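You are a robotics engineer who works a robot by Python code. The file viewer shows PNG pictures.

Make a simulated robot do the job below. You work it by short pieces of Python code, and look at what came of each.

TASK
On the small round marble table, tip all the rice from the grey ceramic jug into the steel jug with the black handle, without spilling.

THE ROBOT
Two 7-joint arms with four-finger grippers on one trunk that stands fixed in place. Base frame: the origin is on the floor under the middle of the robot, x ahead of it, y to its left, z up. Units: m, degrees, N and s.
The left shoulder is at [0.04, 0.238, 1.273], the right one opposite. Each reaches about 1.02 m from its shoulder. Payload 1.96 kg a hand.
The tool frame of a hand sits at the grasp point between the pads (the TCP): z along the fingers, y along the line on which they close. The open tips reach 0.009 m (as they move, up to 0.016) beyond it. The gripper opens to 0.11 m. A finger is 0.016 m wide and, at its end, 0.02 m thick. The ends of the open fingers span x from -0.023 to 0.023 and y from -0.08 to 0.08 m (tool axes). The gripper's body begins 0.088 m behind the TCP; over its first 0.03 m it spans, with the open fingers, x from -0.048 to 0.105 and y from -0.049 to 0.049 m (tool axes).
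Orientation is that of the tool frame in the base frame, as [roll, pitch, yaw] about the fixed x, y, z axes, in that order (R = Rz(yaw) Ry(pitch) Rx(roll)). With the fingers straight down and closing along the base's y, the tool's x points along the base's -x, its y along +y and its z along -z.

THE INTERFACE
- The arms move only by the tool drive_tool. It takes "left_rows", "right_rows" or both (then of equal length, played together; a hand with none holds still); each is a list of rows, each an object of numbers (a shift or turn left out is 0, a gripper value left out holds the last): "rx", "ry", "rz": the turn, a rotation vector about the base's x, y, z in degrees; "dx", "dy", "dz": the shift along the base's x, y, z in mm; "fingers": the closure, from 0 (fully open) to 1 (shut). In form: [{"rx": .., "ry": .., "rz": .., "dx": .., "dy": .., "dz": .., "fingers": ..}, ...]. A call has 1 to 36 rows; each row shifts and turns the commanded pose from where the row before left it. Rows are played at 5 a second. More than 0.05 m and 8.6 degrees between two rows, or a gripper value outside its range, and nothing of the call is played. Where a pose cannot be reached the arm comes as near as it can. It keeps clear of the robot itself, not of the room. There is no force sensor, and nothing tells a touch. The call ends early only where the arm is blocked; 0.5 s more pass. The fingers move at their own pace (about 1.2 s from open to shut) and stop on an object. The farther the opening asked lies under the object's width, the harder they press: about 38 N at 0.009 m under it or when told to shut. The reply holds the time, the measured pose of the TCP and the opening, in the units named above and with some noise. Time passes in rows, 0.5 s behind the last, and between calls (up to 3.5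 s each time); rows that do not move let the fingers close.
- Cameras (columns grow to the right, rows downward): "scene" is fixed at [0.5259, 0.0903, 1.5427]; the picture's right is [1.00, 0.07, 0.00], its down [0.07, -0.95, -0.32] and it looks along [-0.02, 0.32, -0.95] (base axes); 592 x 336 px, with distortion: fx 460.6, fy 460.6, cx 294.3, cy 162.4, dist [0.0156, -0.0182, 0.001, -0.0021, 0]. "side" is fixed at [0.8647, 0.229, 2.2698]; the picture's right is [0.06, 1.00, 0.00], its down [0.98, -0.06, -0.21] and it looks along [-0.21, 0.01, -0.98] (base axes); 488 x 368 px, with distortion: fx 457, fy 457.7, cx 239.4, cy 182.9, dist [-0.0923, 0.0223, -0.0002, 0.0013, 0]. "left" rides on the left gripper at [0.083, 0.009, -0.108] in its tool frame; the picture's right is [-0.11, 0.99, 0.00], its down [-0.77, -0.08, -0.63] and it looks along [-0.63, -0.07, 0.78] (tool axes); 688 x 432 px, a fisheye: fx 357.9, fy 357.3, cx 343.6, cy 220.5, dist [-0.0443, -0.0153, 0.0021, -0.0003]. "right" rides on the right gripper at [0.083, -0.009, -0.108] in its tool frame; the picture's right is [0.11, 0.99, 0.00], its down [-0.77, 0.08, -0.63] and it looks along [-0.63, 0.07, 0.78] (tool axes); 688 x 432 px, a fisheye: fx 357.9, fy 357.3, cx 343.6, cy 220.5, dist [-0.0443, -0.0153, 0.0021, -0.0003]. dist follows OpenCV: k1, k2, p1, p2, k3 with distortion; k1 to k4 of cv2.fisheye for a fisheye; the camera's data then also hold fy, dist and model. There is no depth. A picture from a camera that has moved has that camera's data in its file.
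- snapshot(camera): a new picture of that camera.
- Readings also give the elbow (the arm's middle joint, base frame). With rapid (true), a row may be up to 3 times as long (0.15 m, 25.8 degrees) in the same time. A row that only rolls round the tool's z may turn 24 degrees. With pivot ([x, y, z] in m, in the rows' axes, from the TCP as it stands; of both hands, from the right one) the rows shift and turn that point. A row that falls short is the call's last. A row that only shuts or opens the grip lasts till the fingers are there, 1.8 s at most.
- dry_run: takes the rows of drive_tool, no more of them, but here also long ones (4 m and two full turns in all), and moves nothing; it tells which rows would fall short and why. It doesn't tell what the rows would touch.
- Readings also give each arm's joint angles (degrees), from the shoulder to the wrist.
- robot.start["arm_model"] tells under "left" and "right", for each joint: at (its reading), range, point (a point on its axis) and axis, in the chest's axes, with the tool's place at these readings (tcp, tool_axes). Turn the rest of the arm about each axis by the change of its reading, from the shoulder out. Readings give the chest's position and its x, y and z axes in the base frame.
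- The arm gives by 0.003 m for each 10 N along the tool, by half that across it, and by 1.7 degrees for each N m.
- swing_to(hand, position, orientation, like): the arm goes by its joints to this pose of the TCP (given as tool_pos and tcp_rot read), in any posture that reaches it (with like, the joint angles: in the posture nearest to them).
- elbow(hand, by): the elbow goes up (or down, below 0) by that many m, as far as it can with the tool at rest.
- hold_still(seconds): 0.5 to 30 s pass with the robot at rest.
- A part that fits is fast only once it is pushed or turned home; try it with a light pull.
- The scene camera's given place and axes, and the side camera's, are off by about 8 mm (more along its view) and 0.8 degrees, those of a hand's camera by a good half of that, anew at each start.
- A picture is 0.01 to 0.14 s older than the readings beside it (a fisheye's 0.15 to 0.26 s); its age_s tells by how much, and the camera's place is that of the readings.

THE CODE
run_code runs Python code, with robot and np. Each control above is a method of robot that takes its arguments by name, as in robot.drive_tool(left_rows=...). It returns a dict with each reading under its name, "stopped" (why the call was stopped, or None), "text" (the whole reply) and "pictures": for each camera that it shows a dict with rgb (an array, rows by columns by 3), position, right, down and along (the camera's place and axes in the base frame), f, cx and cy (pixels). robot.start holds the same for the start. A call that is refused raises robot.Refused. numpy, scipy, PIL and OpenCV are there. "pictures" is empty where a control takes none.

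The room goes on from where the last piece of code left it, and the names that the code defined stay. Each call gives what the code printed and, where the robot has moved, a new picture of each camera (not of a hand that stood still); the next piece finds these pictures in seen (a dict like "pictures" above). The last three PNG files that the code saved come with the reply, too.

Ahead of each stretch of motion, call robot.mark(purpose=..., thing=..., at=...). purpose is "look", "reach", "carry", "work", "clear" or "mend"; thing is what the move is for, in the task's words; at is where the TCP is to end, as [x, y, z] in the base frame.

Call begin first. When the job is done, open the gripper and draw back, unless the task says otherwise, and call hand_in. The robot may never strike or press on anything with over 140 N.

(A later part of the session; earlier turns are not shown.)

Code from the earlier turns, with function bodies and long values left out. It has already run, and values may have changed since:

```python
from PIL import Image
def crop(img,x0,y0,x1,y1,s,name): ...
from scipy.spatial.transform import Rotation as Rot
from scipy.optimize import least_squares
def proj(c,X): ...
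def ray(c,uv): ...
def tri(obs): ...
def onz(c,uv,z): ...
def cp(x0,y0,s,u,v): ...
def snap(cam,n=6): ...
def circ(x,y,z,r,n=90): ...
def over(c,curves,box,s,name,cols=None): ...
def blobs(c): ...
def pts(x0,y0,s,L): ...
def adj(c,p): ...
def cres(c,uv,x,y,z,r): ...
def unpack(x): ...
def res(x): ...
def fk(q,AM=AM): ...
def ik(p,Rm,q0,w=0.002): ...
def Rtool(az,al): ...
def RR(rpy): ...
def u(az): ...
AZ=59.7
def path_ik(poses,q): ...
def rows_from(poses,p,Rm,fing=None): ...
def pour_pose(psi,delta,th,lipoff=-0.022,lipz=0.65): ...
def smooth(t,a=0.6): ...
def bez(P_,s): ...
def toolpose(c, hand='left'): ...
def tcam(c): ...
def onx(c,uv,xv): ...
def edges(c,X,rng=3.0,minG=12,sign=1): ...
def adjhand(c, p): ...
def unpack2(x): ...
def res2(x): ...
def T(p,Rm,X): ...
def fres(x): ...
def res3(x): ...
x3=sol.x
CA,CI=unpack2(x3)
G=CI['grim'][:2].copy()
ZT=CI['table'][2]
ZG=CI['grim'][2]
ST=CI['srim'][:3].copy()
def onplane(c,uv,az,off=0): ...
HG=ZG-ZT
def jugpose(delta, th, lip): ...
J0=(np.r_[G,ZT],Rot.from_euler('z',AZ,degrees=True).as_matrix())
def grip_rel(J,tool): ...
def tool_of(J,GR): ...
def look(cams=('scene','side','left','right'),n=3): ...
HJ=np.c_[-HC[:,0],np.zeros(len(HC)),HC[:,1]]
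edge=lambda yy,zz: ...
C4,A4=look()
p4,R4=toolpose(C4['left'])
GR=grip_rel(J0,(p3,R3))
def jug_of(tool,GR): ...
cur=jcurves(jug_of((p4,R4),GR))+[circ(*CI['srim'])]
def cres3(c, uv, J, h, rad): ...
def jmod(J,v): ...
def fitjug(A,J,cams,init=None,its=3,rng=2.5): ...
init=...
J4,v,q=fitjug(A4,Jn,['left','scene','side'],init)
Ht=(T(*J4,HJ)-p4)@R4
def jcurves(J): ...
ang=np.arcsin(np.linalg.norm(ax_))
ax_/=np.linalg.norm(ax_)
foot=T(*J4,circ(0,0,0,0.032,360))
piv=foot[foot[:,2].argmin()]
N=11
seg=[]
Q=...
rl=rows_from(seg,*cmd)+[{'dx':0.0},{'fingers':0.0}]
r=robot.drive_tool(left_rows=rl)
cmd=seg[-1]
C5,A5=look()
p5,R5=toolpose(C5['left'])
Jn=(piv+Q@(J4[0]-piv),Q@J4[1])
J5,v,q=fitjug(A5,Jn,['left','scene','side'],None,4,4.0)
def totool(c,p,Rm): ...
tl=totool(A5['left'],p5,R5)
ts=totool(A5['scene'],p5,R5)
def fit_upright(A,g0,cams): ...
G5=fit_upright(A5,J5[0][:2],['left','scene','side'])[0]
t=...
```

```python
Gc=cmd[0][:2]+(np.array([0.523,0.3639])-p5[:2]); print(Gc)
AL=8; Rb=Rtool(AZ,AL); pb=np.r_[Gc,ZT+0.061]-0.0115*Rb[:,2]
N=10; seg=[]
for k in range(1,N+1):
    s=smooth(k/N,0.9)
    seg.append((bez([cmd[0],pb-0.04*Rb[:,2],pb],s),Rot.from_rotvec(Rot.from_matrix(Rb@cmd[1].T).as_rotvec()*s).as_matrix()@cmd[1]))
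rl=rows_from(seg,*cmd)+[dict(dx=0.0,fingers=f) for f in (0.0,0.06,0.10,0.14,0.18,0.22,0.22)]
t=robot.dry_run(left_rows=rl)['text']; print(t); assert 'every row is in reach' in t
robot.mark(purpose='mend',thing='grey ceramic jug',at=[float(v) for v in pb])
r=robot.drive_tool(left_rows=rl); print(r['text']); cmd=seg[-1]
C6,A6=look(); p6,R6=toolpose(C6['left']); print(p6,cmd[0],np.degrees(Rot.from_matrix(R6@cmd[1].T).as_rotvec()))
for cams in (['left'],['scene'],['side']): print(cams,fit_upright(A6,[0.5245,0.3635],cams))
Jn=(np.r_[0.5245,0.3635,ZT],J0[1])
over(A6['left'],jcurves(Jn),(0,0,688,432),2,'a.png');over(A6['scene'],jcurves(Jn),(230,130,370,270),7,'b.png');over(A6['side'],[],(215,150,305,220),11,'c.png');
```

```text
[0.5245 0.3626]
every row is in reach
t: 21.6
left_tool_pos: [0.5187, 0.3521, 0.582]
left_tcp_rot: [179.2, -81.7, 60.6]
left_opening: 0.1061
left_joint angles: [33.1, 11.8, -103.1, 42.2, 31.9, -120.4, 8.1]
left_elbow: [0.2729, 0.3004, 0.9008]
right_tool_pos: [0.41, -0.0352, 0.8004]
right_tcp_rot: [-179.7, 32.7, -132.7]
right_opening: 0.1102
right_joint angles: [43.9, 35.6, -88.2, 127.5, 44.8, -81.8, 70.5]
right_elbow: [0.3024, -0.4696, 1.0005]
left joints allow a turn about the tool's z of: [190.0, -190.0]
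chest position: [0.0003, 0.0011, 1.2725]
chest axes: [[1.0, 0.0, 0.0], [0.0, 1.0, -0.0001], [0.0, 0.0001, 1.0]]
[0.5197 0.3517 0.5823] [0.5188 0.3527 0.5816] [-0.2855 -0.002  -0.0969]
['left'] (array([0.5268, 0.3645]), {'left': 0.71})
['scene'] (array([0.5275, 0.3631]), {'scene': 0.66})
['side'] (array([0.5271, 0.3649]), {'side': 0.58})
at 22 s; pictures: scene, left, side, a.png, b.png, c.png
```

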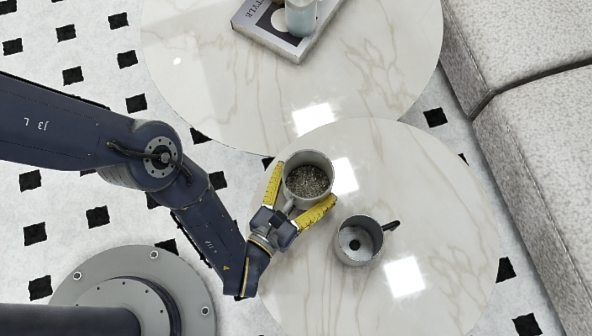

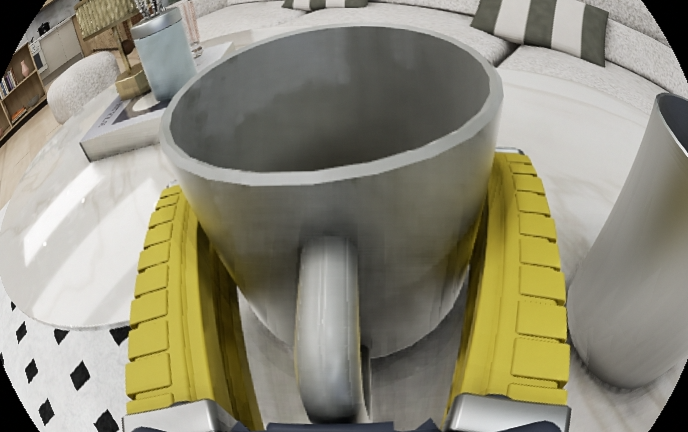

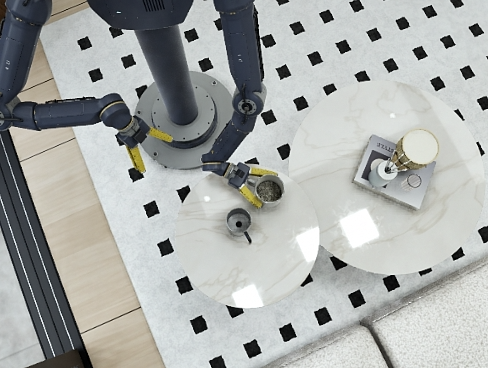

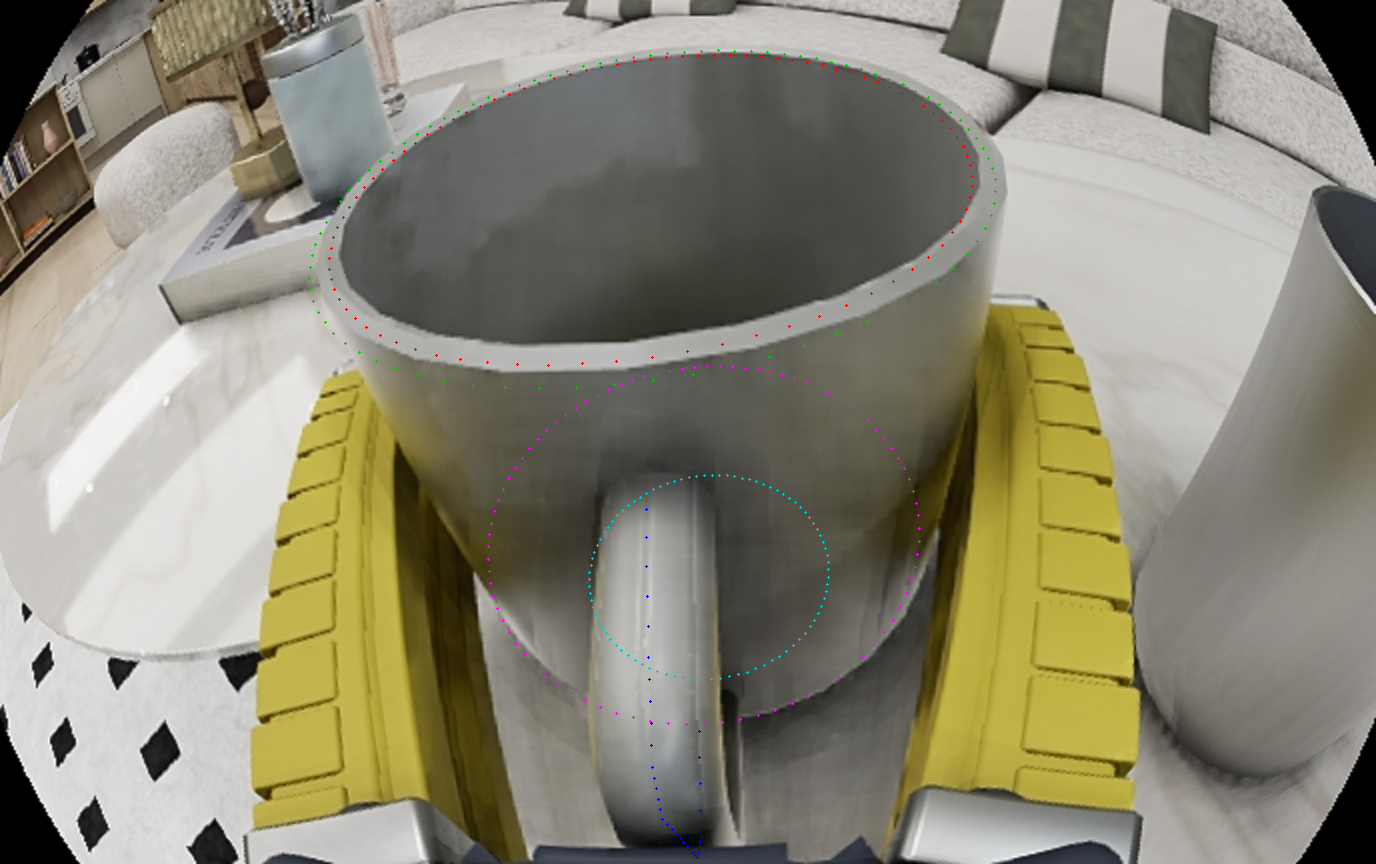

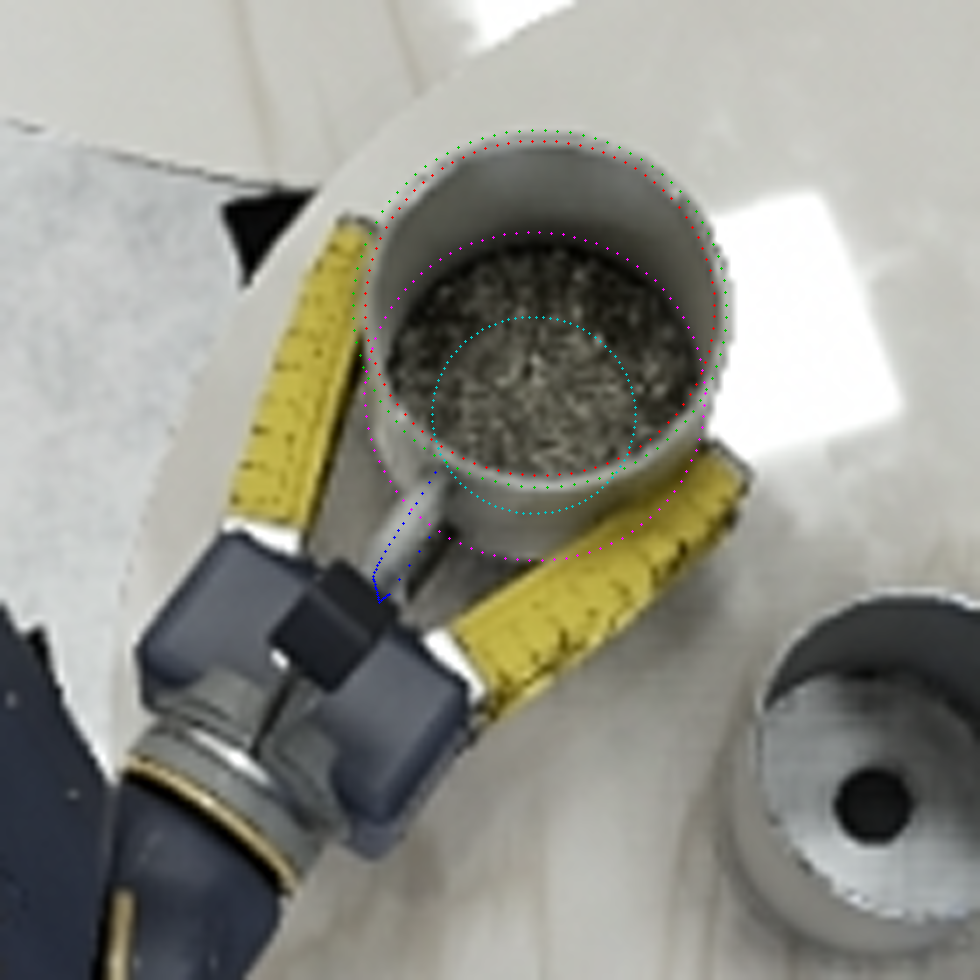

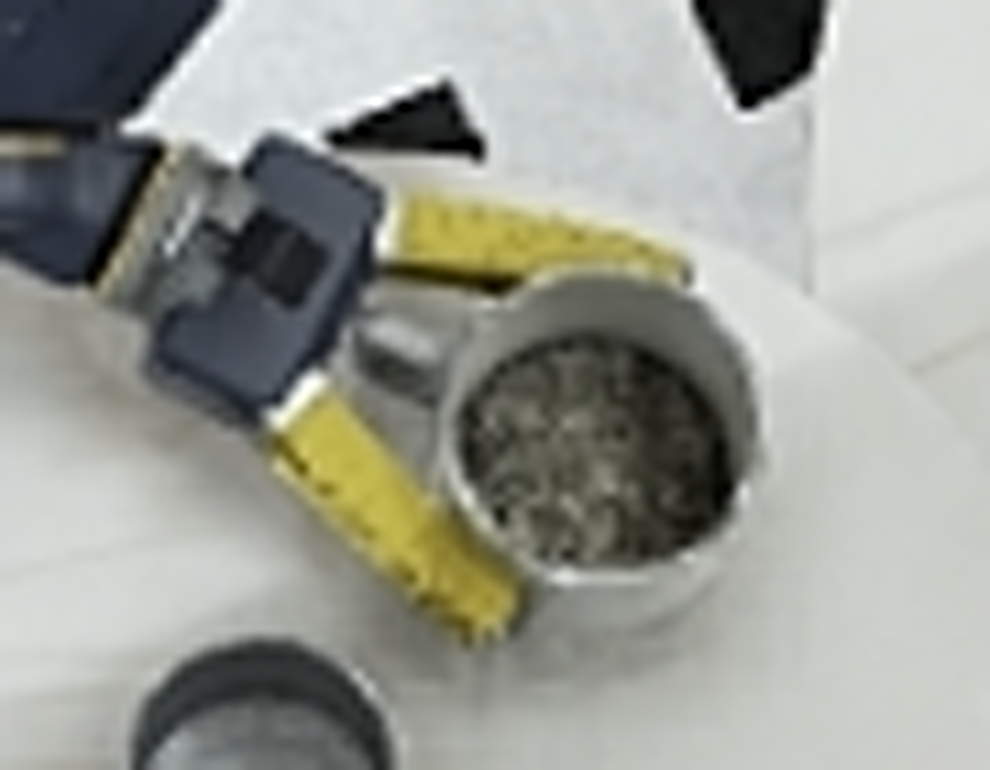

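```python
def inhand(C,GRi):
    # the jug's pose in the tool frame from the left camera alone; returns the jug in the tool frame
    c=totool(adjhand(C['left'],x3[12:18]),*toolpose(C['left']))
    Jt=jug_of((np.zeros(3),np.eye(3)),GRi); v=np.zeros(5)
    def mod(v):
        R_=Jt[1]@Rot.from_rotvec([v[3],v[4],0]).as_matrix(); pv=np.array([0,0,.06]); return Jt[0]+Jt[1]@(pv+v[:3])-R_@pv,R_
    for rg in (6,4,2.5):
        uv=edges(c,T(*mod(v),circ(0,0,HG,0.0506,120)),rg,6)
        v=least_squares(lambda v:np.r_[cres3(c,uv,mod(v),HG,0.0506),v[:3]/.02,v[3:]/.3],v,loss='soft_l1',f_scale=.5,x_scale=[.01]*3+[.1]*2).x
    Jt=mod(v); e=cres3(c,uv,Jt,HG,0.0506)
    print('in hand: centre(h=.06)',T(*Jt,[0,0,.06])[0],'rim',T(*Jt,[0,0,HG])[0],'axis',Jt[1][:,2],len(uv),round(float(np.median(np.abs(e))),2))
    return grip_rel(Jt,(np.zeros(3),np.eye(3)))
GR6=grip_rel((np.r_[0.5268,0.3645,ZT],J0[1]),(p6,R6)); GR6b=inhand(C6,GR6)
N=7; seg=[(cmd[0]+[0,0,0.03*smooth(k/N,0.9)],cmd[1]) for k in range(1,N+1)]
robot.mark(purpose='carry',thing='grey ceramic jug',at=[float(v) for v in seg[-1][0]])
r=robot.drive_tool(left_rows=rows_from(seg,*cmd)); print(r['text']); cmd_table=cmd; cmd=seg[-1]
C7,A7=look(); p7,R7=toolpose(C7['left']); print(p7,cmd[0],np.degrees(Rot.from_matrix(R7@cmd[1].T).as_rotvec()))
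GR7=inhand(C7,GR6b); J7=jug_of((p7,R7),GR7); print(J7[0],J7[1][:,2])
over(A7['left'],jcurves(J7),(0,0,688,432),2,'a.png');over(A7['right'],jcurves(J7),(300,60,600,330),3,'b.png');
```

```text
in hand: centre(h=.06) [-0.0008 -0.0001  0.0138] rim [ 0.0595 -0.0001  0.0058] axis [ 0.9913 -0.0008 -0.1314] 120 0.18
t: 23.4
left_tool_pos: [0.5196, 0.3548, 0.6103]
left_tcp_rot: [179.1, -81.5, 60.5]
left_opening: 0.1061
left_joint angles: [34.3, 16.9, -100.5, 54.0, 35.3, -130.2, 10.6]
left_elbow: [0.2788, 0.3367, 0.9128]
right_tool_pos: [0.4102, -0.0352, 0.8004]
right_tcp_rot: [-179.7, 32.7, -132.7]
right_opening: 0.1102
right_joint angles: [43.9, 35.6, -88.2, 127.5, 44.8, -81.8, 70.4]
right_elbow: [0.3024, -0.4696, 1.0005]
left joints allow a turn about the tool's z of: [200.0, -200.0]
chest position: [0.0005, 0.0011, 1.2725]
chest axes: [[1.0, 0.0, -0.0002], [0.0, 1.0, -0.0001], [0.0002, 0.0001, 1.0]]
[0.5188 0.3536 0.6114] [0.5188 0.3527 0.6116] [-0.2587  0.0119 -0.1008]
in hand: centre(h=.06) [-0.0008 -0.      0.0138] rim [ 0.0595 -0.0001  0.0058] axis [ 0.9913 -0.0008 -0.1313] 120 0.2
[0.5254 0.3645 0.5486] [0.0035 0.0118 0.9999]
at 23 s; pictures: scene, left, side, a.png, b.png
```

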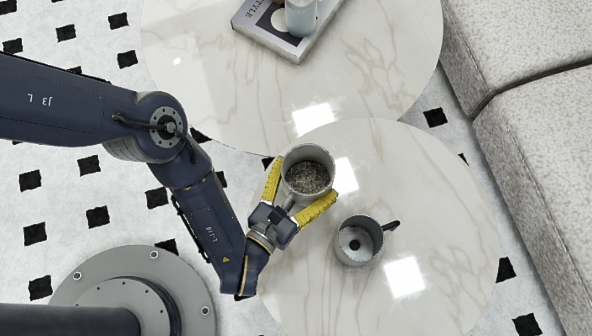

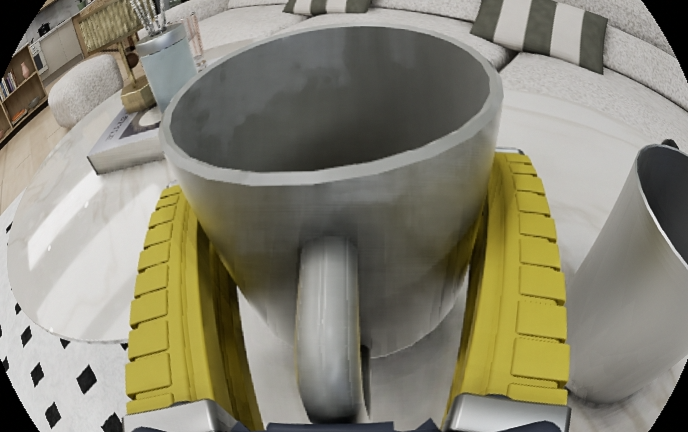

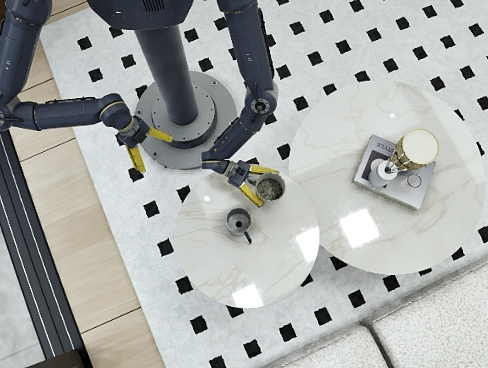

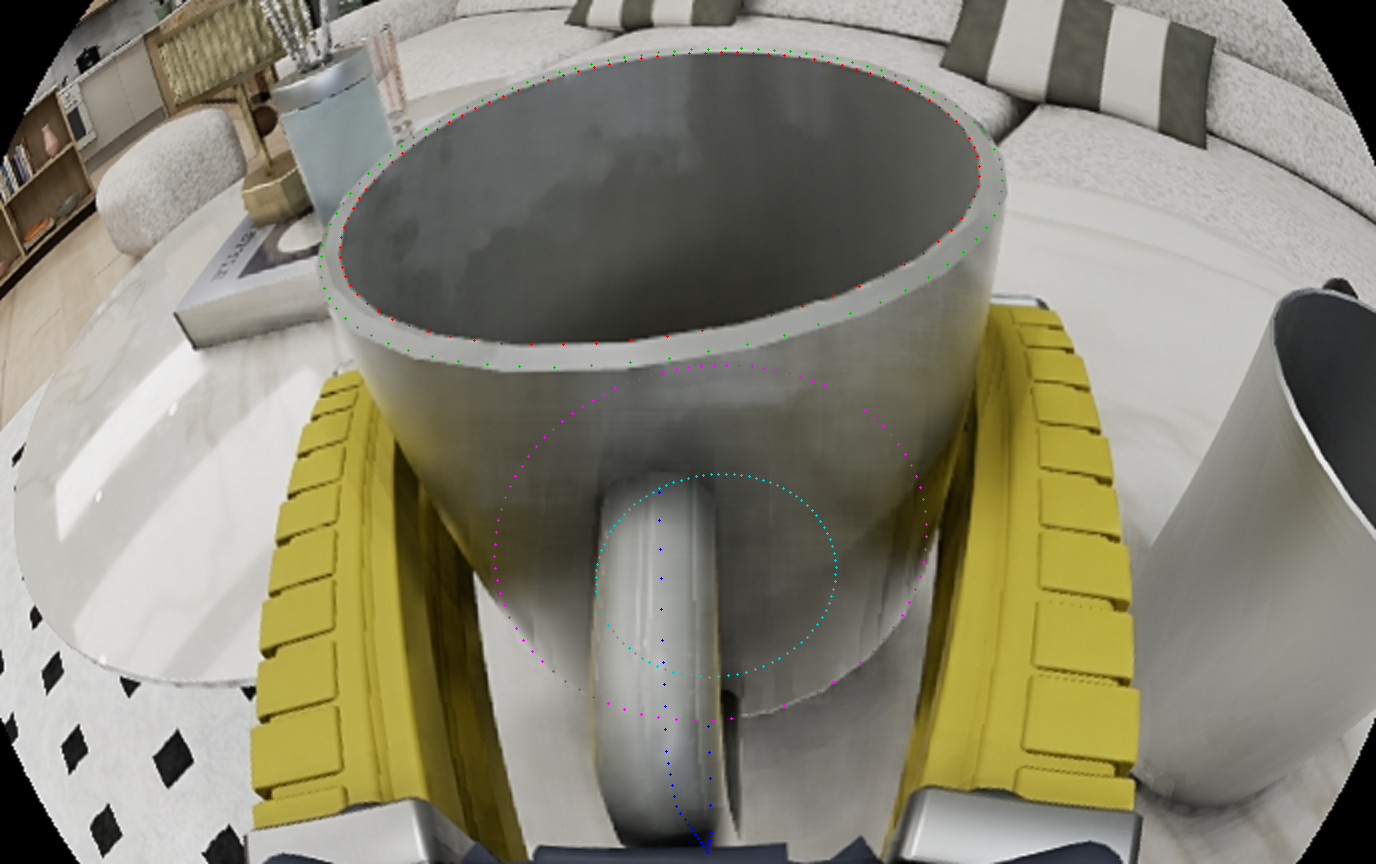

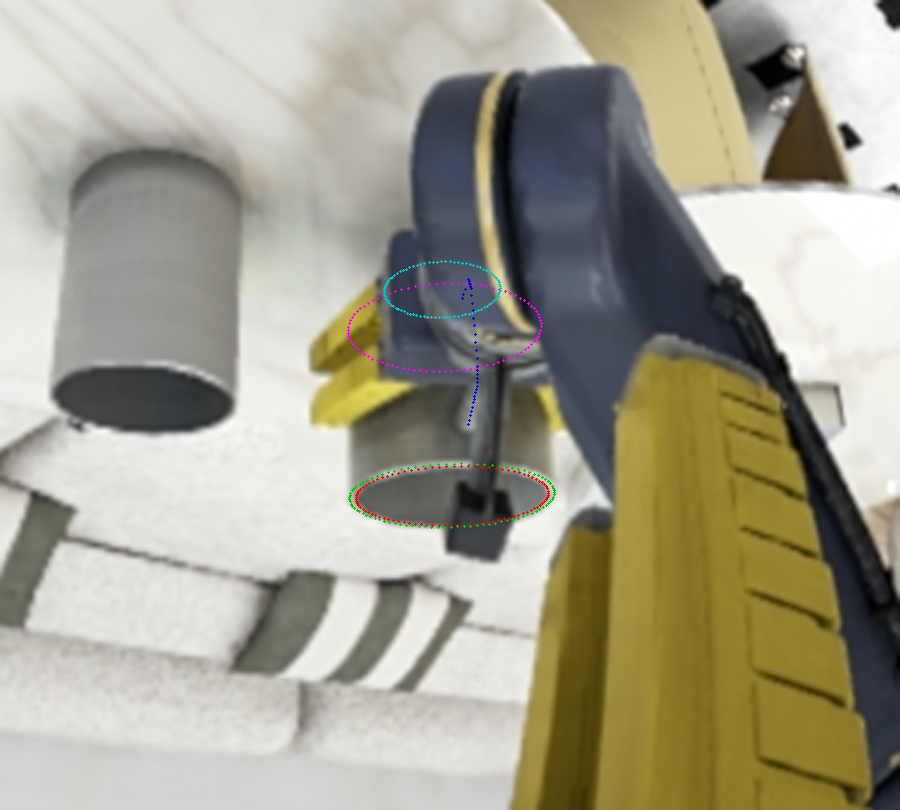

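```python
GR=GR7
def box(x,y,z,n=5): return np.array([[a,b,c] for a in np.linspace(*x,n) for b in np.linspace(*y,n) for c in np.linspace(*z,n)])
fing=np.array([[xx,sy*(yi+(yo-yi)*b),z_] for sy in(1,-1) for xx in np.linspace(-.023,.023,13) for b in np.linspace(0,1,6) for z_,yi,yo in zip(np.linspace(-.082,.014,25),np.linspace(.027,.057,25),np.linspace(.054,.078,25))])
body=box((-.05,.05),(-.055,.055),(-.14,-.085),7); camb=box((.063,.105),(-.012,.03),(-.128,-.088))
jugpts=np.concatenate([circ(0,0,h,min(.0545,.032+h*.9),120) for h in np.linspace(0,HG,50)])
def dsteel(X):
    rr=np.hypot(X[:,0]-ST[0],X[:,1]-ST[1]); dz=np.maximum(X[:,2]-ST[2],0)
    return np.hypot(np.abs(rr-0.0443),dz).min()-0.001
def Jpour(psi,delta,th,lip):
    Rj=Rot.from_euler('z',delta,degrees=True).as_matrix()@Rot.from_euler('y',th,degrees=True).as_matrix()@Rot.from_euler('z',psi,degrees=True).as_matrix()
    return np.array(lip)-Rj@(0.054*u(-psi)+[0,0,HG]),Rj
def clear(J):
    t=tool_of(J,GR)
    return np.array([dsteel(T(*J,jugpts)),dsteel(T(*t,fing)),dsteel(T(*t,np.r_[body,camb])),min(T(*J,jugpts)[:,2].min(),T(*t,np.r_[fing,body,camb])[:,2].min())-ZT])
q7=np.array(r['left_joint angles'])
for psi,delta in [(75,-60),(75,-75),(75,-90),(70,-80)]:
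    print(psi,delta); q=q7; pp=[]
    for th in [30,60,80,90,100,110,120,130,140,150]:
        lip=np.r_[(ST-0.019*u(delta))[:2],ST[2]+0.008+0.05*max(0,np.cos(np.radians(th)))]
        J=Jpour(psi,delta,th,lip); t=tool_of(J,GR); q,e=ik(*t,q); pp.append(t)
        if th>=80: print(' ',th,np.round(clear(J)*1000),np.round(q),round(e,1),t[0]-0.228*t[1][:,2],np.round(proj(A7['right'],T(*t,[.083,.009,-.108]))[0]),np.round(proj(A7['right'],lip)[0]))
    print(robot.dry_run(left_rows=rows_from(pp,*cmd))['text'])
```

```text
75 -60
  80 [ 11.   9.  72. 102.] [  64.   19. -142.   86.   51. -123.  -63.] 0.0 [0.4023 0.1846 0.7655] [374. 238.] [358. 206.]
  90 [  7.  13.  67. 106.] [  64.   16. -142.   83.   56. -125.  -71.] 0.0 [0.4122 0.1674 0.7635] [363. 224.] [358. 200.]
  100 [ 11.  15.  66. 113.] [  65.   14. -143.   82.   62. -128.  -78.] 0.0 [0.4225 0.1496 0.7666] [353. 215.] [358. 200.]
  110 [ 15.  17.  65. 120.] [  65.   12. -143.   79.   67. -131.  -86.] 0.0 [0.4329 0.1315 0.7661] [345. 205.] [358. 200.]
  120 [ 18.  20.  64. 128.] [  65.    9. -143.   76.   71. -133.  -95.] 0.0 [0.4431 0.1138 0.762 ] [338. 194.] [358. 200.]
  130 [ 17.  24.  61. 128.] [  64.    6. -144.   72.   74. -135. -104.] 0.0 [0.4529 0.0969 0.7545] [333. 182.] [358. 200.]
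  140 [ 17.  28.  59. 115.] [  63.    3. -145.   67.   76. -136. -113.] 0.0 [0.4618 0.0815 0.7436] [331. 169.] [358. 200.]
  150 [ 15.  32.  58. 102.] [  61.    0. -146.   61.   77. -136. -124.] 0.0 [0.4696 0.0679 0.7298] [330. 158.] [358. 200.]
every row is in reach
75 -75
  80 [ 11.   9.  72. 102.] [  65.   23. -147.   87.   29. -111.  -70.] 0.0 [0.3953 0.247  0.7655] [395. 243.] [356. 207.]
  90 [  7.  13.  67. 106.] [  65.   21. -147.   86.   34. -114.  -78.] 0.0 [0.4005 0.2279 0.7635] [387. 228.] [356. 201.]
  100 [ 11.  15.  66. 113.] [  66.   19. -147.   86.   40. -118.  -86.] 0.0 [0.4058 0.208  0.7666] [379. 219.] [356. 201.]
  110 [ 15.  17.  65. 120.] [  66.   16. -147.   84.   46. -123.  -93.] 0.0 [0.4112 0.1879 0.7661] [372. 208.] [356. 201.]
  120 [ 18.  20.  64. 128.] [  66.   14. -147.   82.   51. -126. -100.] 0.0 [0.4165 0.1681 0.762 ] [367. 196.] [356. 201.]
  130 [ 17.  24.  61. 128.] [  65.   11. -147.   80.   55. -130. -108.] 0.0 [0.4215 0.1493 0.7545] [363. 184.] [356. 201.]
  140 [ 17.  28.  59. 115.] [  63.    9. -147.   76.   58. -133. -116.] 0.0 [0.4261 0.1321 0.7436] [360. 171.] [356. 201.]
  150 [ 15.  32.  58. 102.] [  62.    6. -147.   71.   59. -135. -124.] 0.0 [0.4302 0.117  0.7298] [359. 159.] [356. 201.]
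every row is in reach
75 -90
  80 [ 11.   9.  72. 102.] [  66.   29. -147.   85.    3.  -95.  -79.] 0.0 [0.4048 0.3092 0.7655] [410. 248.] [353. 207.]
  90 [  7.  13.  67. 106.] [  66.   27. -147.   85.    9. -100.  -87.] 0.0 [0.4048 0.2894 0.7635] [405. 234.] [354. 202.]
  100 [ 11.  15.  66. 113.] [  66.   25. -147.   86.   15. -105.  -95.] 0.0 [0.4048 0.2688 0.7666] [400. 224.] [354. 202.]
  110 [ 15.  17.  65. 120.] [  66.   23. -147.   86.   20. -110. -103.] 0.0 [0.4048 0.2479 0.7661] [396. 214.] [354. 202.]
  120 [ 18.  20.  64. 128.] [  65.   21. -147.   85.   25. -116. -110.] 0.0 [0.4048 0.2275 0.762 ] [392. 202.] [354. 202.]
  130 [ 17.  24.  61. 128.] [  64.   18. -146.   83.   29. -120. -117.] 0.0 [0.4048 0.208  0.7545] [389. 189.] [354. 202.]
  140 [ 17.  28.  59. 115.] [  63.   16. -147.   81.   33. -125. -124.] 0.0 [0.4048 0.1902 0.7436] [388. 176.] [354. 202.]
  150 [ 15.  32.  58. 102.] [  62.   13. -147.   78.   36. -128. -131.] 0.0 [0.4048 0.1745 0.7298] [387. 165.] [354. 202.]
every row is in reach
70 -80
  80 [ 11.  12.  79. 104.] [  68.   27. -147.   90.   19.  -99.  -78.] 0.0 [0.4023 0.2725 0.7851] [400. 253.] [355. 207.]
  90 [  7.  14.  73. 108.] [  68.   24. -147.   89.   26. -104.  -86.] 0.0 [0.4063 0.2496 0.7834] [392. 238.] [355. 201.]
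  100 [ 11.  16.  72. 114.] [  68.   22. -147.   89.   33. -109.  -93.] 0.0 [0.4105 0.2259 0.7862] [384. 228.] [355. 201.]
  110 [ 15.  19.  71. 122.] [  68.   19. -146.   88.   39. -115. -100.] 0.0 [0.4147 0.2021 0.7849] [377. 217.] [355. 201.]
  120 [ 18.  22.  69. 128.] [  67.   16. -146.   86.   45. -120. -107.] 0.0 [0.4188 0.1788 0.7793] [371. 204.] [355. 201.]
  130 [ 17.  25.  65. 128.] [  66.   13. -146.   83.   51. -125. -113.] 0.0 [0.4227 0.1569 0.7697] [366. 190.] [355. 201.]
  140 [ 17.  29.  63. 120.] [  65.   10. -146.   79.   55. -129. -120.] 0.0 [0.4262 0.1369 0.7564] [363. 176.] [355. 201.]
  150 [ 15.  33.  61. 106.] [  63.    7. -147.   74.   58. -132. -127.] 0.0 [0.4293 0.1195 0.7398] [362. 162.] [355. 201.]
every row is in reach
at 23 s; pictures: scene, side
```

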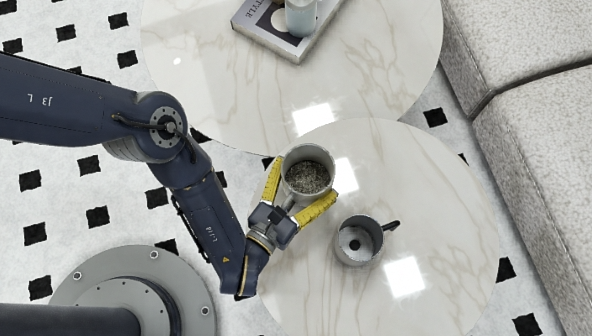

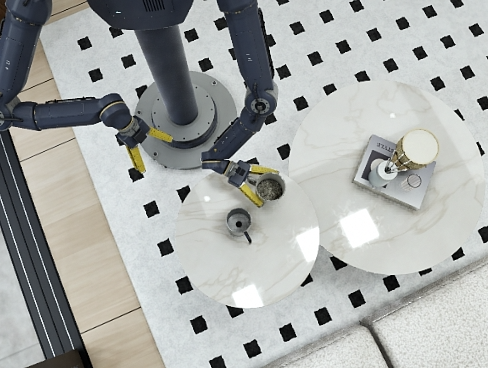

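```python
PSI=75; DEL=-85; LO=-0.018
def lipat(th,lo=LO):
    dz=np.interp(th,[60,70,80,85,90,100,110,120,135,150],[0.028,0.019,0.011,0.009,0.0075,0.005,0.003,0.002,0.002,0.004])
    return np.r_[(ST+lo*u(DEL))[:2],ST[2]+dz]
Jc=jug_of(cmd,GR); lip_s=T(*Jc,0.054*u(-PSI)+[0,0,HG])[0]; print(lip_s,Jc[1][:,2])
Jid=Jpour(PSI,AZ-PSI,0,lip_s); corr=Rot.from_matrix(Jc[1]@Jid[1].T).as_rotvec(); print(np.degrees(corr))
N=24; seg=[]; info=[]
for k in range(1,N+1):
    s=smooth(k/N,0.8)
    lip=bez([lip_s,lip_s+[0.012,-0.008,0.05],lipat(70)+[-0.005,0.028,0.03],lipat(70)],s)
    th=70*s**1.25; de=(AZ-PSI)+(DEL-AZ+PSI)*(1-(1-s)**1.3)
    J=Jpour(PSI,de,th,lip); Q=Rot.from_rotvec(corr*(1-s)).as_matrix(); J=(lip+Q@(J[0]-lip),Q@J[1])
    seg.append(tool_of(J,GR)); info.append((round(th),round(de),np.round(clear(J)*1000)))
rl=rows_from(seg,*cmd)
for i,rw in list(zip(info,rl))[::2]: print(i,round(np.linalg.norm([rw['dx'],rw['dy'],rw['dz']]),1),round(np.linalg.norm([rw['rx'],rw['ry'],rw['rz']]),1))
rest=[tool_of(Jpour(PSI,DEL,th,lipat(th)),GR) for th in range(80,151,10)]
print([np.round(clear(Jpour(PSI,DEL,th,lipat(th)))*1000)[:2] for th in [70,75,80,85,90,95,100,110,120,130,140,150]])
t=robot.dry_run(left_rows=rows_from(seg+rest,*cmd))['text']; print(t); assert 'every row is in reach' in t
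assert min(i[2].min() for i in info)>=8
robot.mark(purpose='carry',thing='grey ceramic jug',at=[float(v) for v in seg[-1][0]])
r=robot.drive_tool(left_rows=rl); print(r['text']); cmd=seg[-1]
def check(tag=''):
    C,A=look(); p,Rm=toolpose(C['left']); print('tcp err mm',(p-cmd[0])*1000,'deg',np.degrees(Rot.from_matrix(Rm@cmd[1].T).as_rotvec()))
    J=jug_of((p,Rm),GR); print('tilt',np.degrees(np.arccos(J[1][2,2])),'clear',clear(J)*1000)
    return C,A,J
C8,A8,J8=check(); inhand(C8,GR)
cur=jcurves(J8)[:2]+[circ(*CI['srim'])]
over(A8['left'],cur,(0,0,688,432),2,'a.png');over(A8['scene'],cur,(290,160,420,290),7,'c.png')
im=over(A8['right'],cur,(290,130,450,290),6,'b.png'); Image.fromarray(im[::-1,::-1]).save('b.png')
```

```text
[0.5778 0.3507 0.6697] [0.0033 0.0073 1.    ]
[-0.4184  0.1886  0.0974]
(0, -16, array([65., 43., 68., 32.])) 2.2 1.1
(2, -20, array([66., 45., 74., 38.])) 4.6 2.5
(5, -26, array([66., 45., 84., 47.])) 6.3 3.8
(10, -34, array([66., 43., 94., 57.])) 7.2 4.9
(17, -43, array([ 63.,  39., 102.,  67.])) 7.8 5.8
(25, -52, array([ 57.,  33., 106.,  76.])) 8.5 6.2
(34, -61, array([ 47.,  26., 104.,  84.])) 9.2 6.3
(43, -69, array([36., 18., 99., 91.])) 9.3 6.0
(52, -76, array([25., 12., 90., 90.])) 8.4 5.2
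(59, -80, array([17.,  8., 83., 90.])) 6.7 4.2
(65, -83, array([11.,  5., 78., 91.])) 4.7 3.0
(69, -85, array([ 8.,  4., 74., 91.])) 2.6 1.7
[array([7., 3.]), array([6., 6.]), array([5., 8.]), array([ 5., 11.]), array([ 6., 12.]), array([ 7., 12.]), array([ 8., 13.]), array([10., 14.]), array([13., 16.]), array([13., 19.]), array([12., 23.]), array([12., 28.])]
every row is in reach
Traceback (most recent call last):
  File "code28", line 20, in <module>
    assert min(i[2].min() for i in info)>=8
           ^^^^^^^^^^^^^^^^^^^^^^^^^^^^^^^^
AssertionError
at 23 s; pictures: scene, side
```

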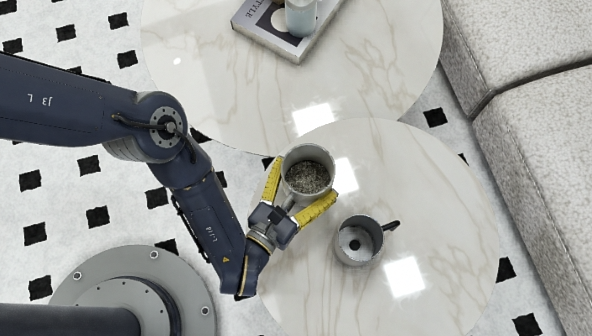

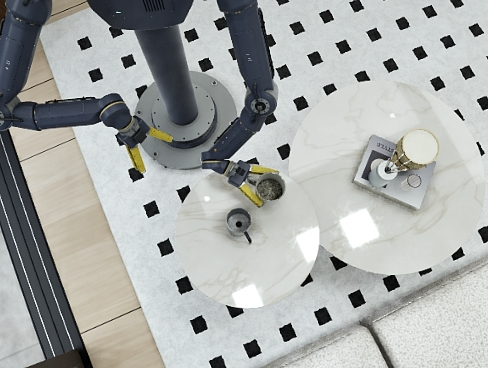

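```python
def lipat(th):
    dz=np.interp(th,[60,70,80,85,90,100,110,120,135,150],[0.026,0.018,0.012,0.0095,0.0075,0.005,0.003,0.002,0.002,0.004])
    lo=np.interp(th,[60,70,80,90,120,140],[-0.031,-0.027,-0.022,-0.019,-0.019,-0.021])
    return np.r_[(ST+lo*u(DEL))[:2],ST[2]+dz]
N=24; seg=[]; info=[]
for k in range(1,N+1):
    s=smooth(k/N,0.8)
    lip=bez([lip_s,lip_s+[0.012,-0.008,0.04],lipat(70)+[-0.005,0.028,0.025],lipat(70)],s)
    th=70*s**1.25; de=(AZ-PSI)+(DEL-AZ+PSI)*(1-(1-s)**1.3)
    J=Jpour(PSI,de,th,lip); Q=Rot.from_rotvec(corr*(1-s)).as_matrix(); J=(lip+Q@(J[0]-lip),Q@J[1])
    seg.append(tool_of(J,GR)); info.append((round(th),round(de),np.round(clear(J)*1000)))
rl=rows_from(seg,*cmd); print(info[-6:])
rest=[tool_of(Jpour(PSI,DEL,th,lipat(th)),GR) for th in range(80,151,10)]
print([np.round(clear(Jpour(PSI,DEL,th,lipat(th)))*1000)[:2] for th in [70,75,80,85,90,95,100,110,120,130,140,150]])
t=robot.dry_run(left_rows=rows_from(seg+rest,*cmd))['text']; print(t); assert 'every row is in reach' in t
assert min(i[2].min() for i in info)>=8
robot.mark(purpose='carry',thing='grey ceramic jug',at=[float(v) for v in seg[-1][0]])
r=robot.drive_tool(left_rows=rl); print(r['text']); cmd=seg[-1]
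def check(tag=''):
    C,A=look(); p,Rm=toolpose(C['left']); print('tcp err mm',(p-cmd[0])*1000,'deg',np.degrees(Rot.from_matrix(Rm@cmd[1].T).as_rotvec()))
    J=jug_of((p,Rm),GR); print('tilt',np.degrees(np.arccos(J[1][2,2])),'clear',clear(J)*1000)
    return C,A,J
C8,A8,J8=check(); inhand(C8,GR)
cur=jcurves(J8)[:2]+[circ(*CI['srim'])]
over(A8['left'],cur,(0,0,688,432),2,'a.png');over(A8['scene'],cur,(290,160,420,290),7,'c.png')
im=over(A8['right'],cur,(290,130,450,290),6,'b.png'); Image.fromarray(im[::-1,::-1]).save('b.png')
```

```text
[(59, -80, array([19., 16., 84., 87.])), (62, -82, array([16., 15., 81., 88.])), (65, -83, array([13., 14., 79., 89.])), (67, -84, array([12., 13., 77., 89.])), (69, -85, array([10., 12., 76., 90.])), (70, -85, array([ 9., 12., 75., 90.]))]
[array([ 9., 12.]), array([ 8., 12.]), array([ 6., 12.]), array([ 6., 13.]), array([ 6., 13.]), array([ 7., 13.]), array([ 8., 14.]), array([10., 15.]), array([13., 17.]), array([12., 21.]), array([12., 25.]), array([12., 29.])]
every row is in reach
t: 28.4
left_tool_pos: [0.6142, 0.3412, 0.6898]
left_tcp_rot: [-107.4, -17.8, -77.1]
left_opening: 0.1061
left_joint angles: [55.0, 37.5, -126.2, 83.5, -8.4, -86.8, -83.6]
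left_elbow: [0.3311, 0.4885, 1.0463]
right_tool_pos: [0.4102, -0.0352, 0.8004]
right_tcp_rot: [-179.7, 32.7, -132.7]
right_opening: 0.1102
right_joint angles: [43.9, 35.6, -88.2, 127.5, 44.8, -81.8, 70.5]
right_elbow: [0.3024, -0.4696, 1.0005]
left joints allow a turn about the tool's z of: [100.0, -360.0]
chest position: [0.0005, 0.001, 1.2725]
chest axes: [[1.0, 0.0, -0.0002], [0.0, 1.0, 0.0], [0.0002, 0.0, 1.0]]
tcp err mm [ 0.1463  0.2499 -0.8481] deg [0.028  0.0462 0.1724]
tilt 70.03197292796551 clear [ 8.7731 11.9809 74.2141 89.5596]
in hand: centre(h=.06) [-0.0009  0.      0.0138] rim [ 0.0595 -0.0001  0.0058] axis [ 0.9913 -0.0017 -0.1319] 119 0.2
at 29 s; pictures: scene, left, side, a.png, c.png, b.png
```

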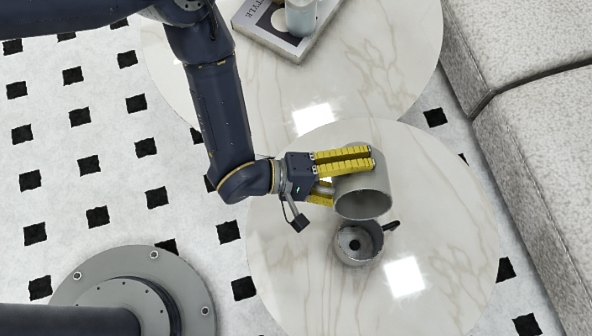

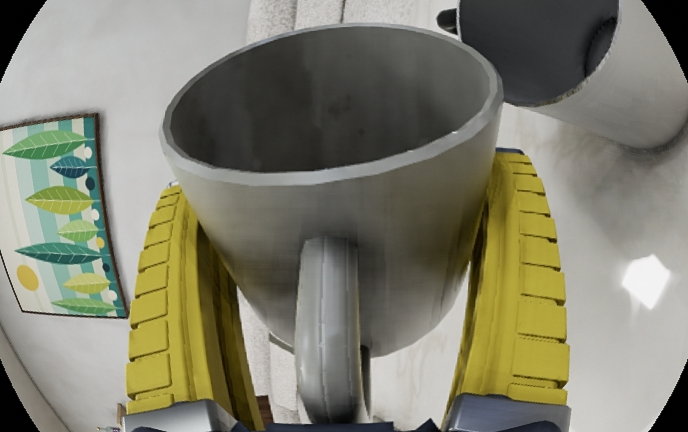

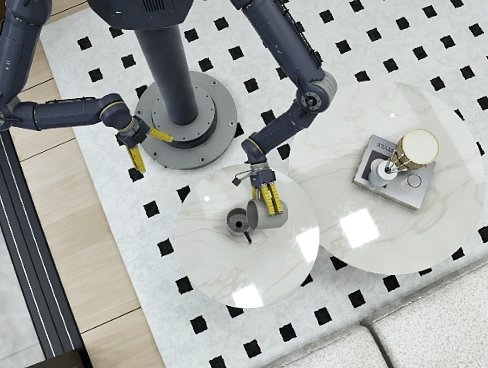

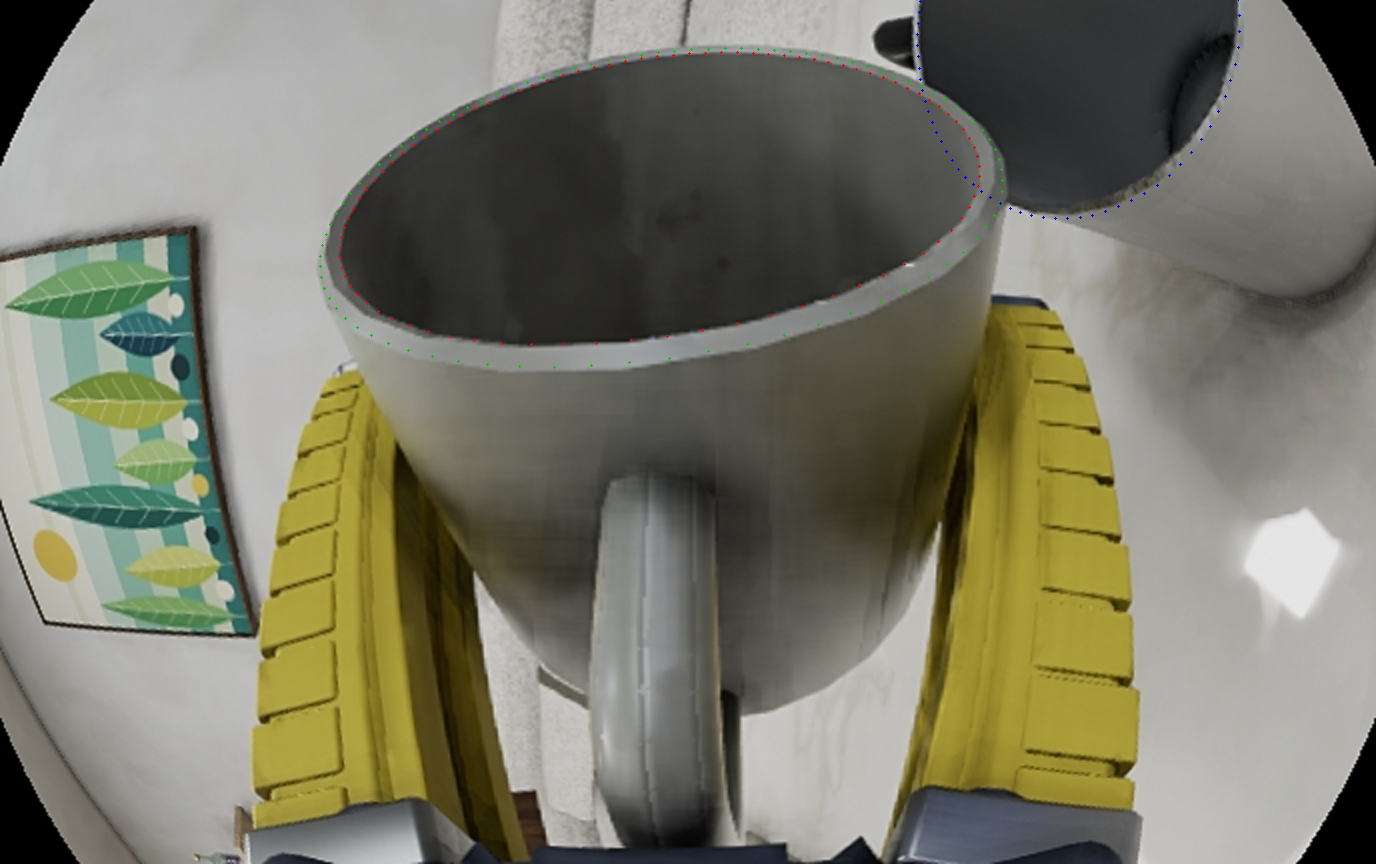

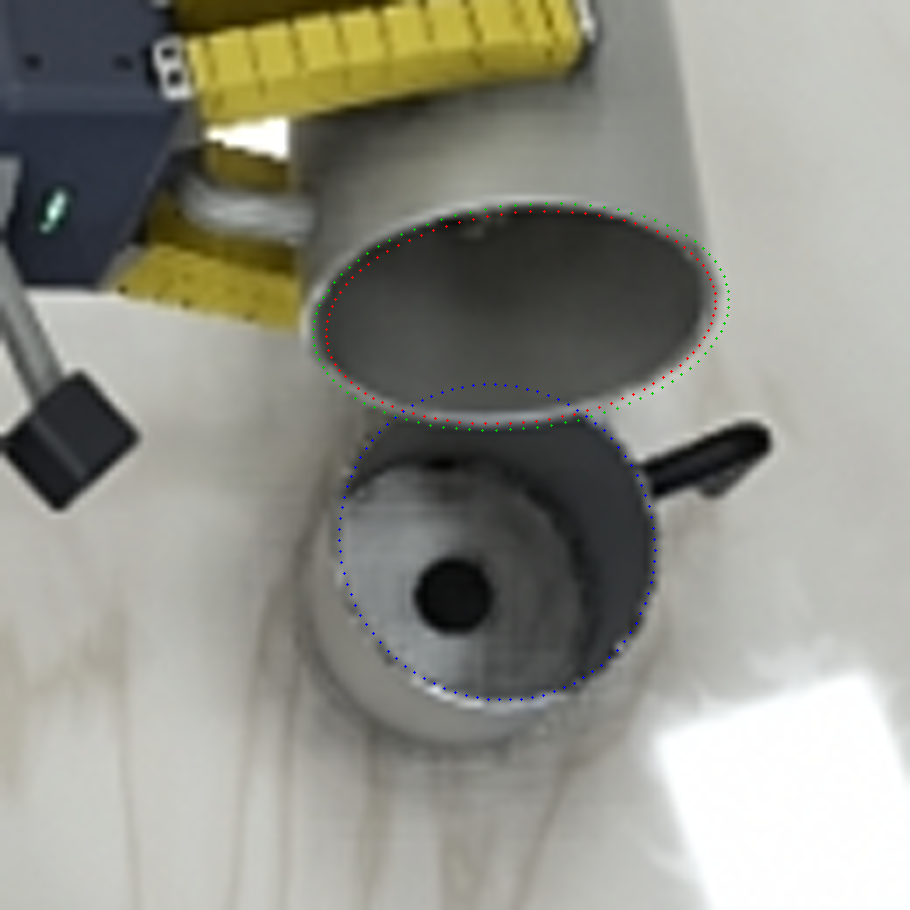

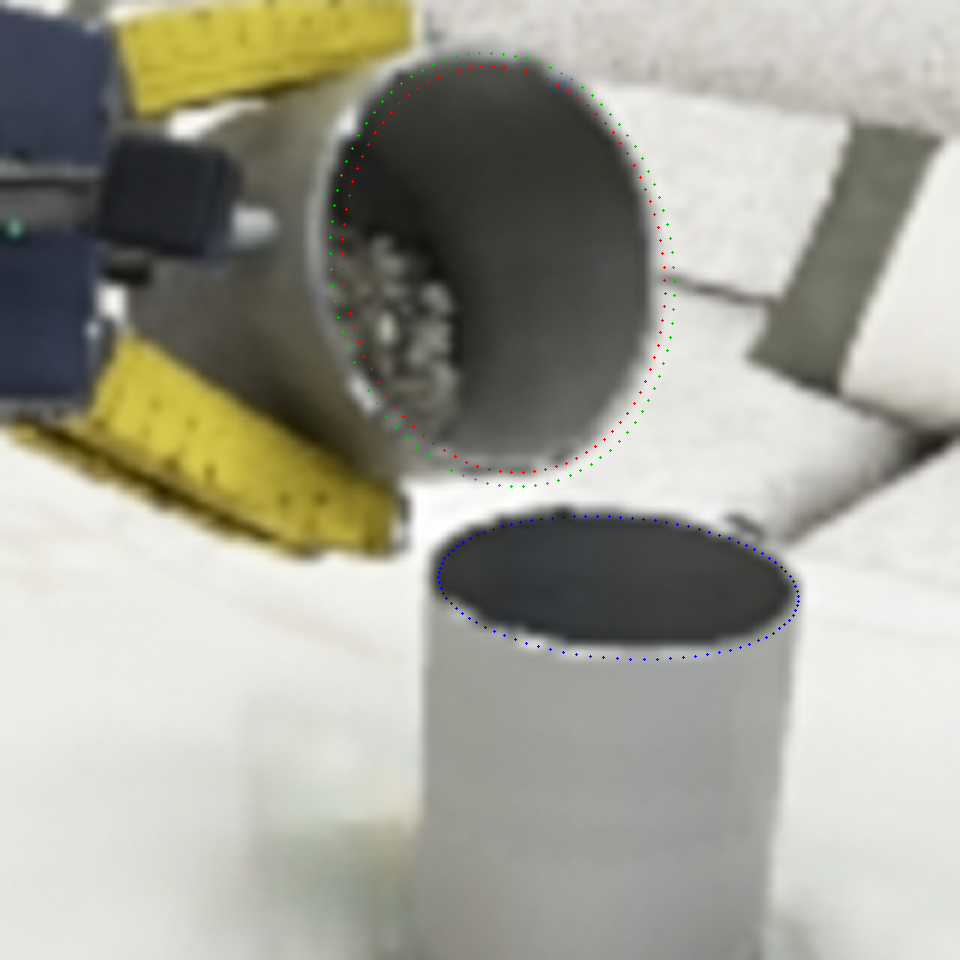

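```python
def fit_shift(A,J,cams):
    v=np.zeros(3)
    for rg in (4,2.5):
        ob={k:edges(A[k],T(J[0]+v,J[1],circ(0,0,HG,0.0506,60)),rg,10) for k in cams}
        v=least_squares(lambda v:np.concatenate([cres3(A[k],uv,(J[0]+v,J[1]),HG,0.0506) for k,uv in ob.items()]+[v/.01]),v,loss='soft_l1',f_scale=.5,x_scale=.01).x
    return v
def fit_steel(A,cams):
    v=np.zeros(3)
    for rg in (5,2.5):
        ob={k:edges(A[k],circ(*(ST+v),0.0436,90),rg,12) for k in cams}
        v=least_squares(lambda v:np.concatenate([cres(A[k],uv,*(ST+v),0.0436) for k,uv in ob.items()]+[v/.003]),v,loss='cauchy',f_scale=.5,x_scale=.01).x
    return v
vg=fit_shift(A8,J8,['scene','right']); vs=fit_steel(A8,['scene','right']); vl=fit_steel(A8,['left'])
print('grey',vg*1000,'steel',vs*1000,'steel in left',vl*1000)
OFF=np.array([0.002,-0.001,0.0])
def pour_rows(ths,ramp=None):
    seg=[tool_of(Jpour(PSI,DEL,th,lipat(th)+OFF*(1 if ramp is None else min(1,(i+1)/ramp))),GR) for i,th in enumerate(ths)]
    return seg,rows_from(seg,*cmd)
st=np.r_[0.6,1.2,np.full(7,1.6),1.4,1.2,1.0,0.9,0.8,np.full(14,0.6),0.3]; ths=70+np.cumsum(st); print(ths[-1],len(ths))
seg,rl=pour_rows(ths,8)
robot.mark(purpose='work',thing='rice from the grey ceramic jug into the steel jug',at=[float(v) for v in seg[-1][0]])
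r=robot.drive_tool(left_rows=rl); print(r['stopped'],r['left_opening'],r['left_joint angles']); cmd=seg[-1]; TH=ths[-1]
def views_(A,cur=[]):
    over(A['left'],cur,(380,0,688,200),4,'a.png');over(A['scene'],cur,(290,160,420,290),7,'c.png')
    im=over(A['right'],cur,(290,110,450,280),6,'b.png'); Image.fromarray(im[::-1,::-1]).save('b.png')
C9,A9=look(n=1); views_(A9)
```

```text
grey [-2.5417  1.1575  2.7315] steel [-1.3098 -0.188   2.5585] steel in left [ 2.1246  0.1458 -1.7893]
97.00000000000001 29
None 0.1061 [55.9, 32.4, -125.6, 85.1, 5.5, -100.5, -108.2]
at 36 s; pictures: scene, left, side, a.png, c.png, b.png
```

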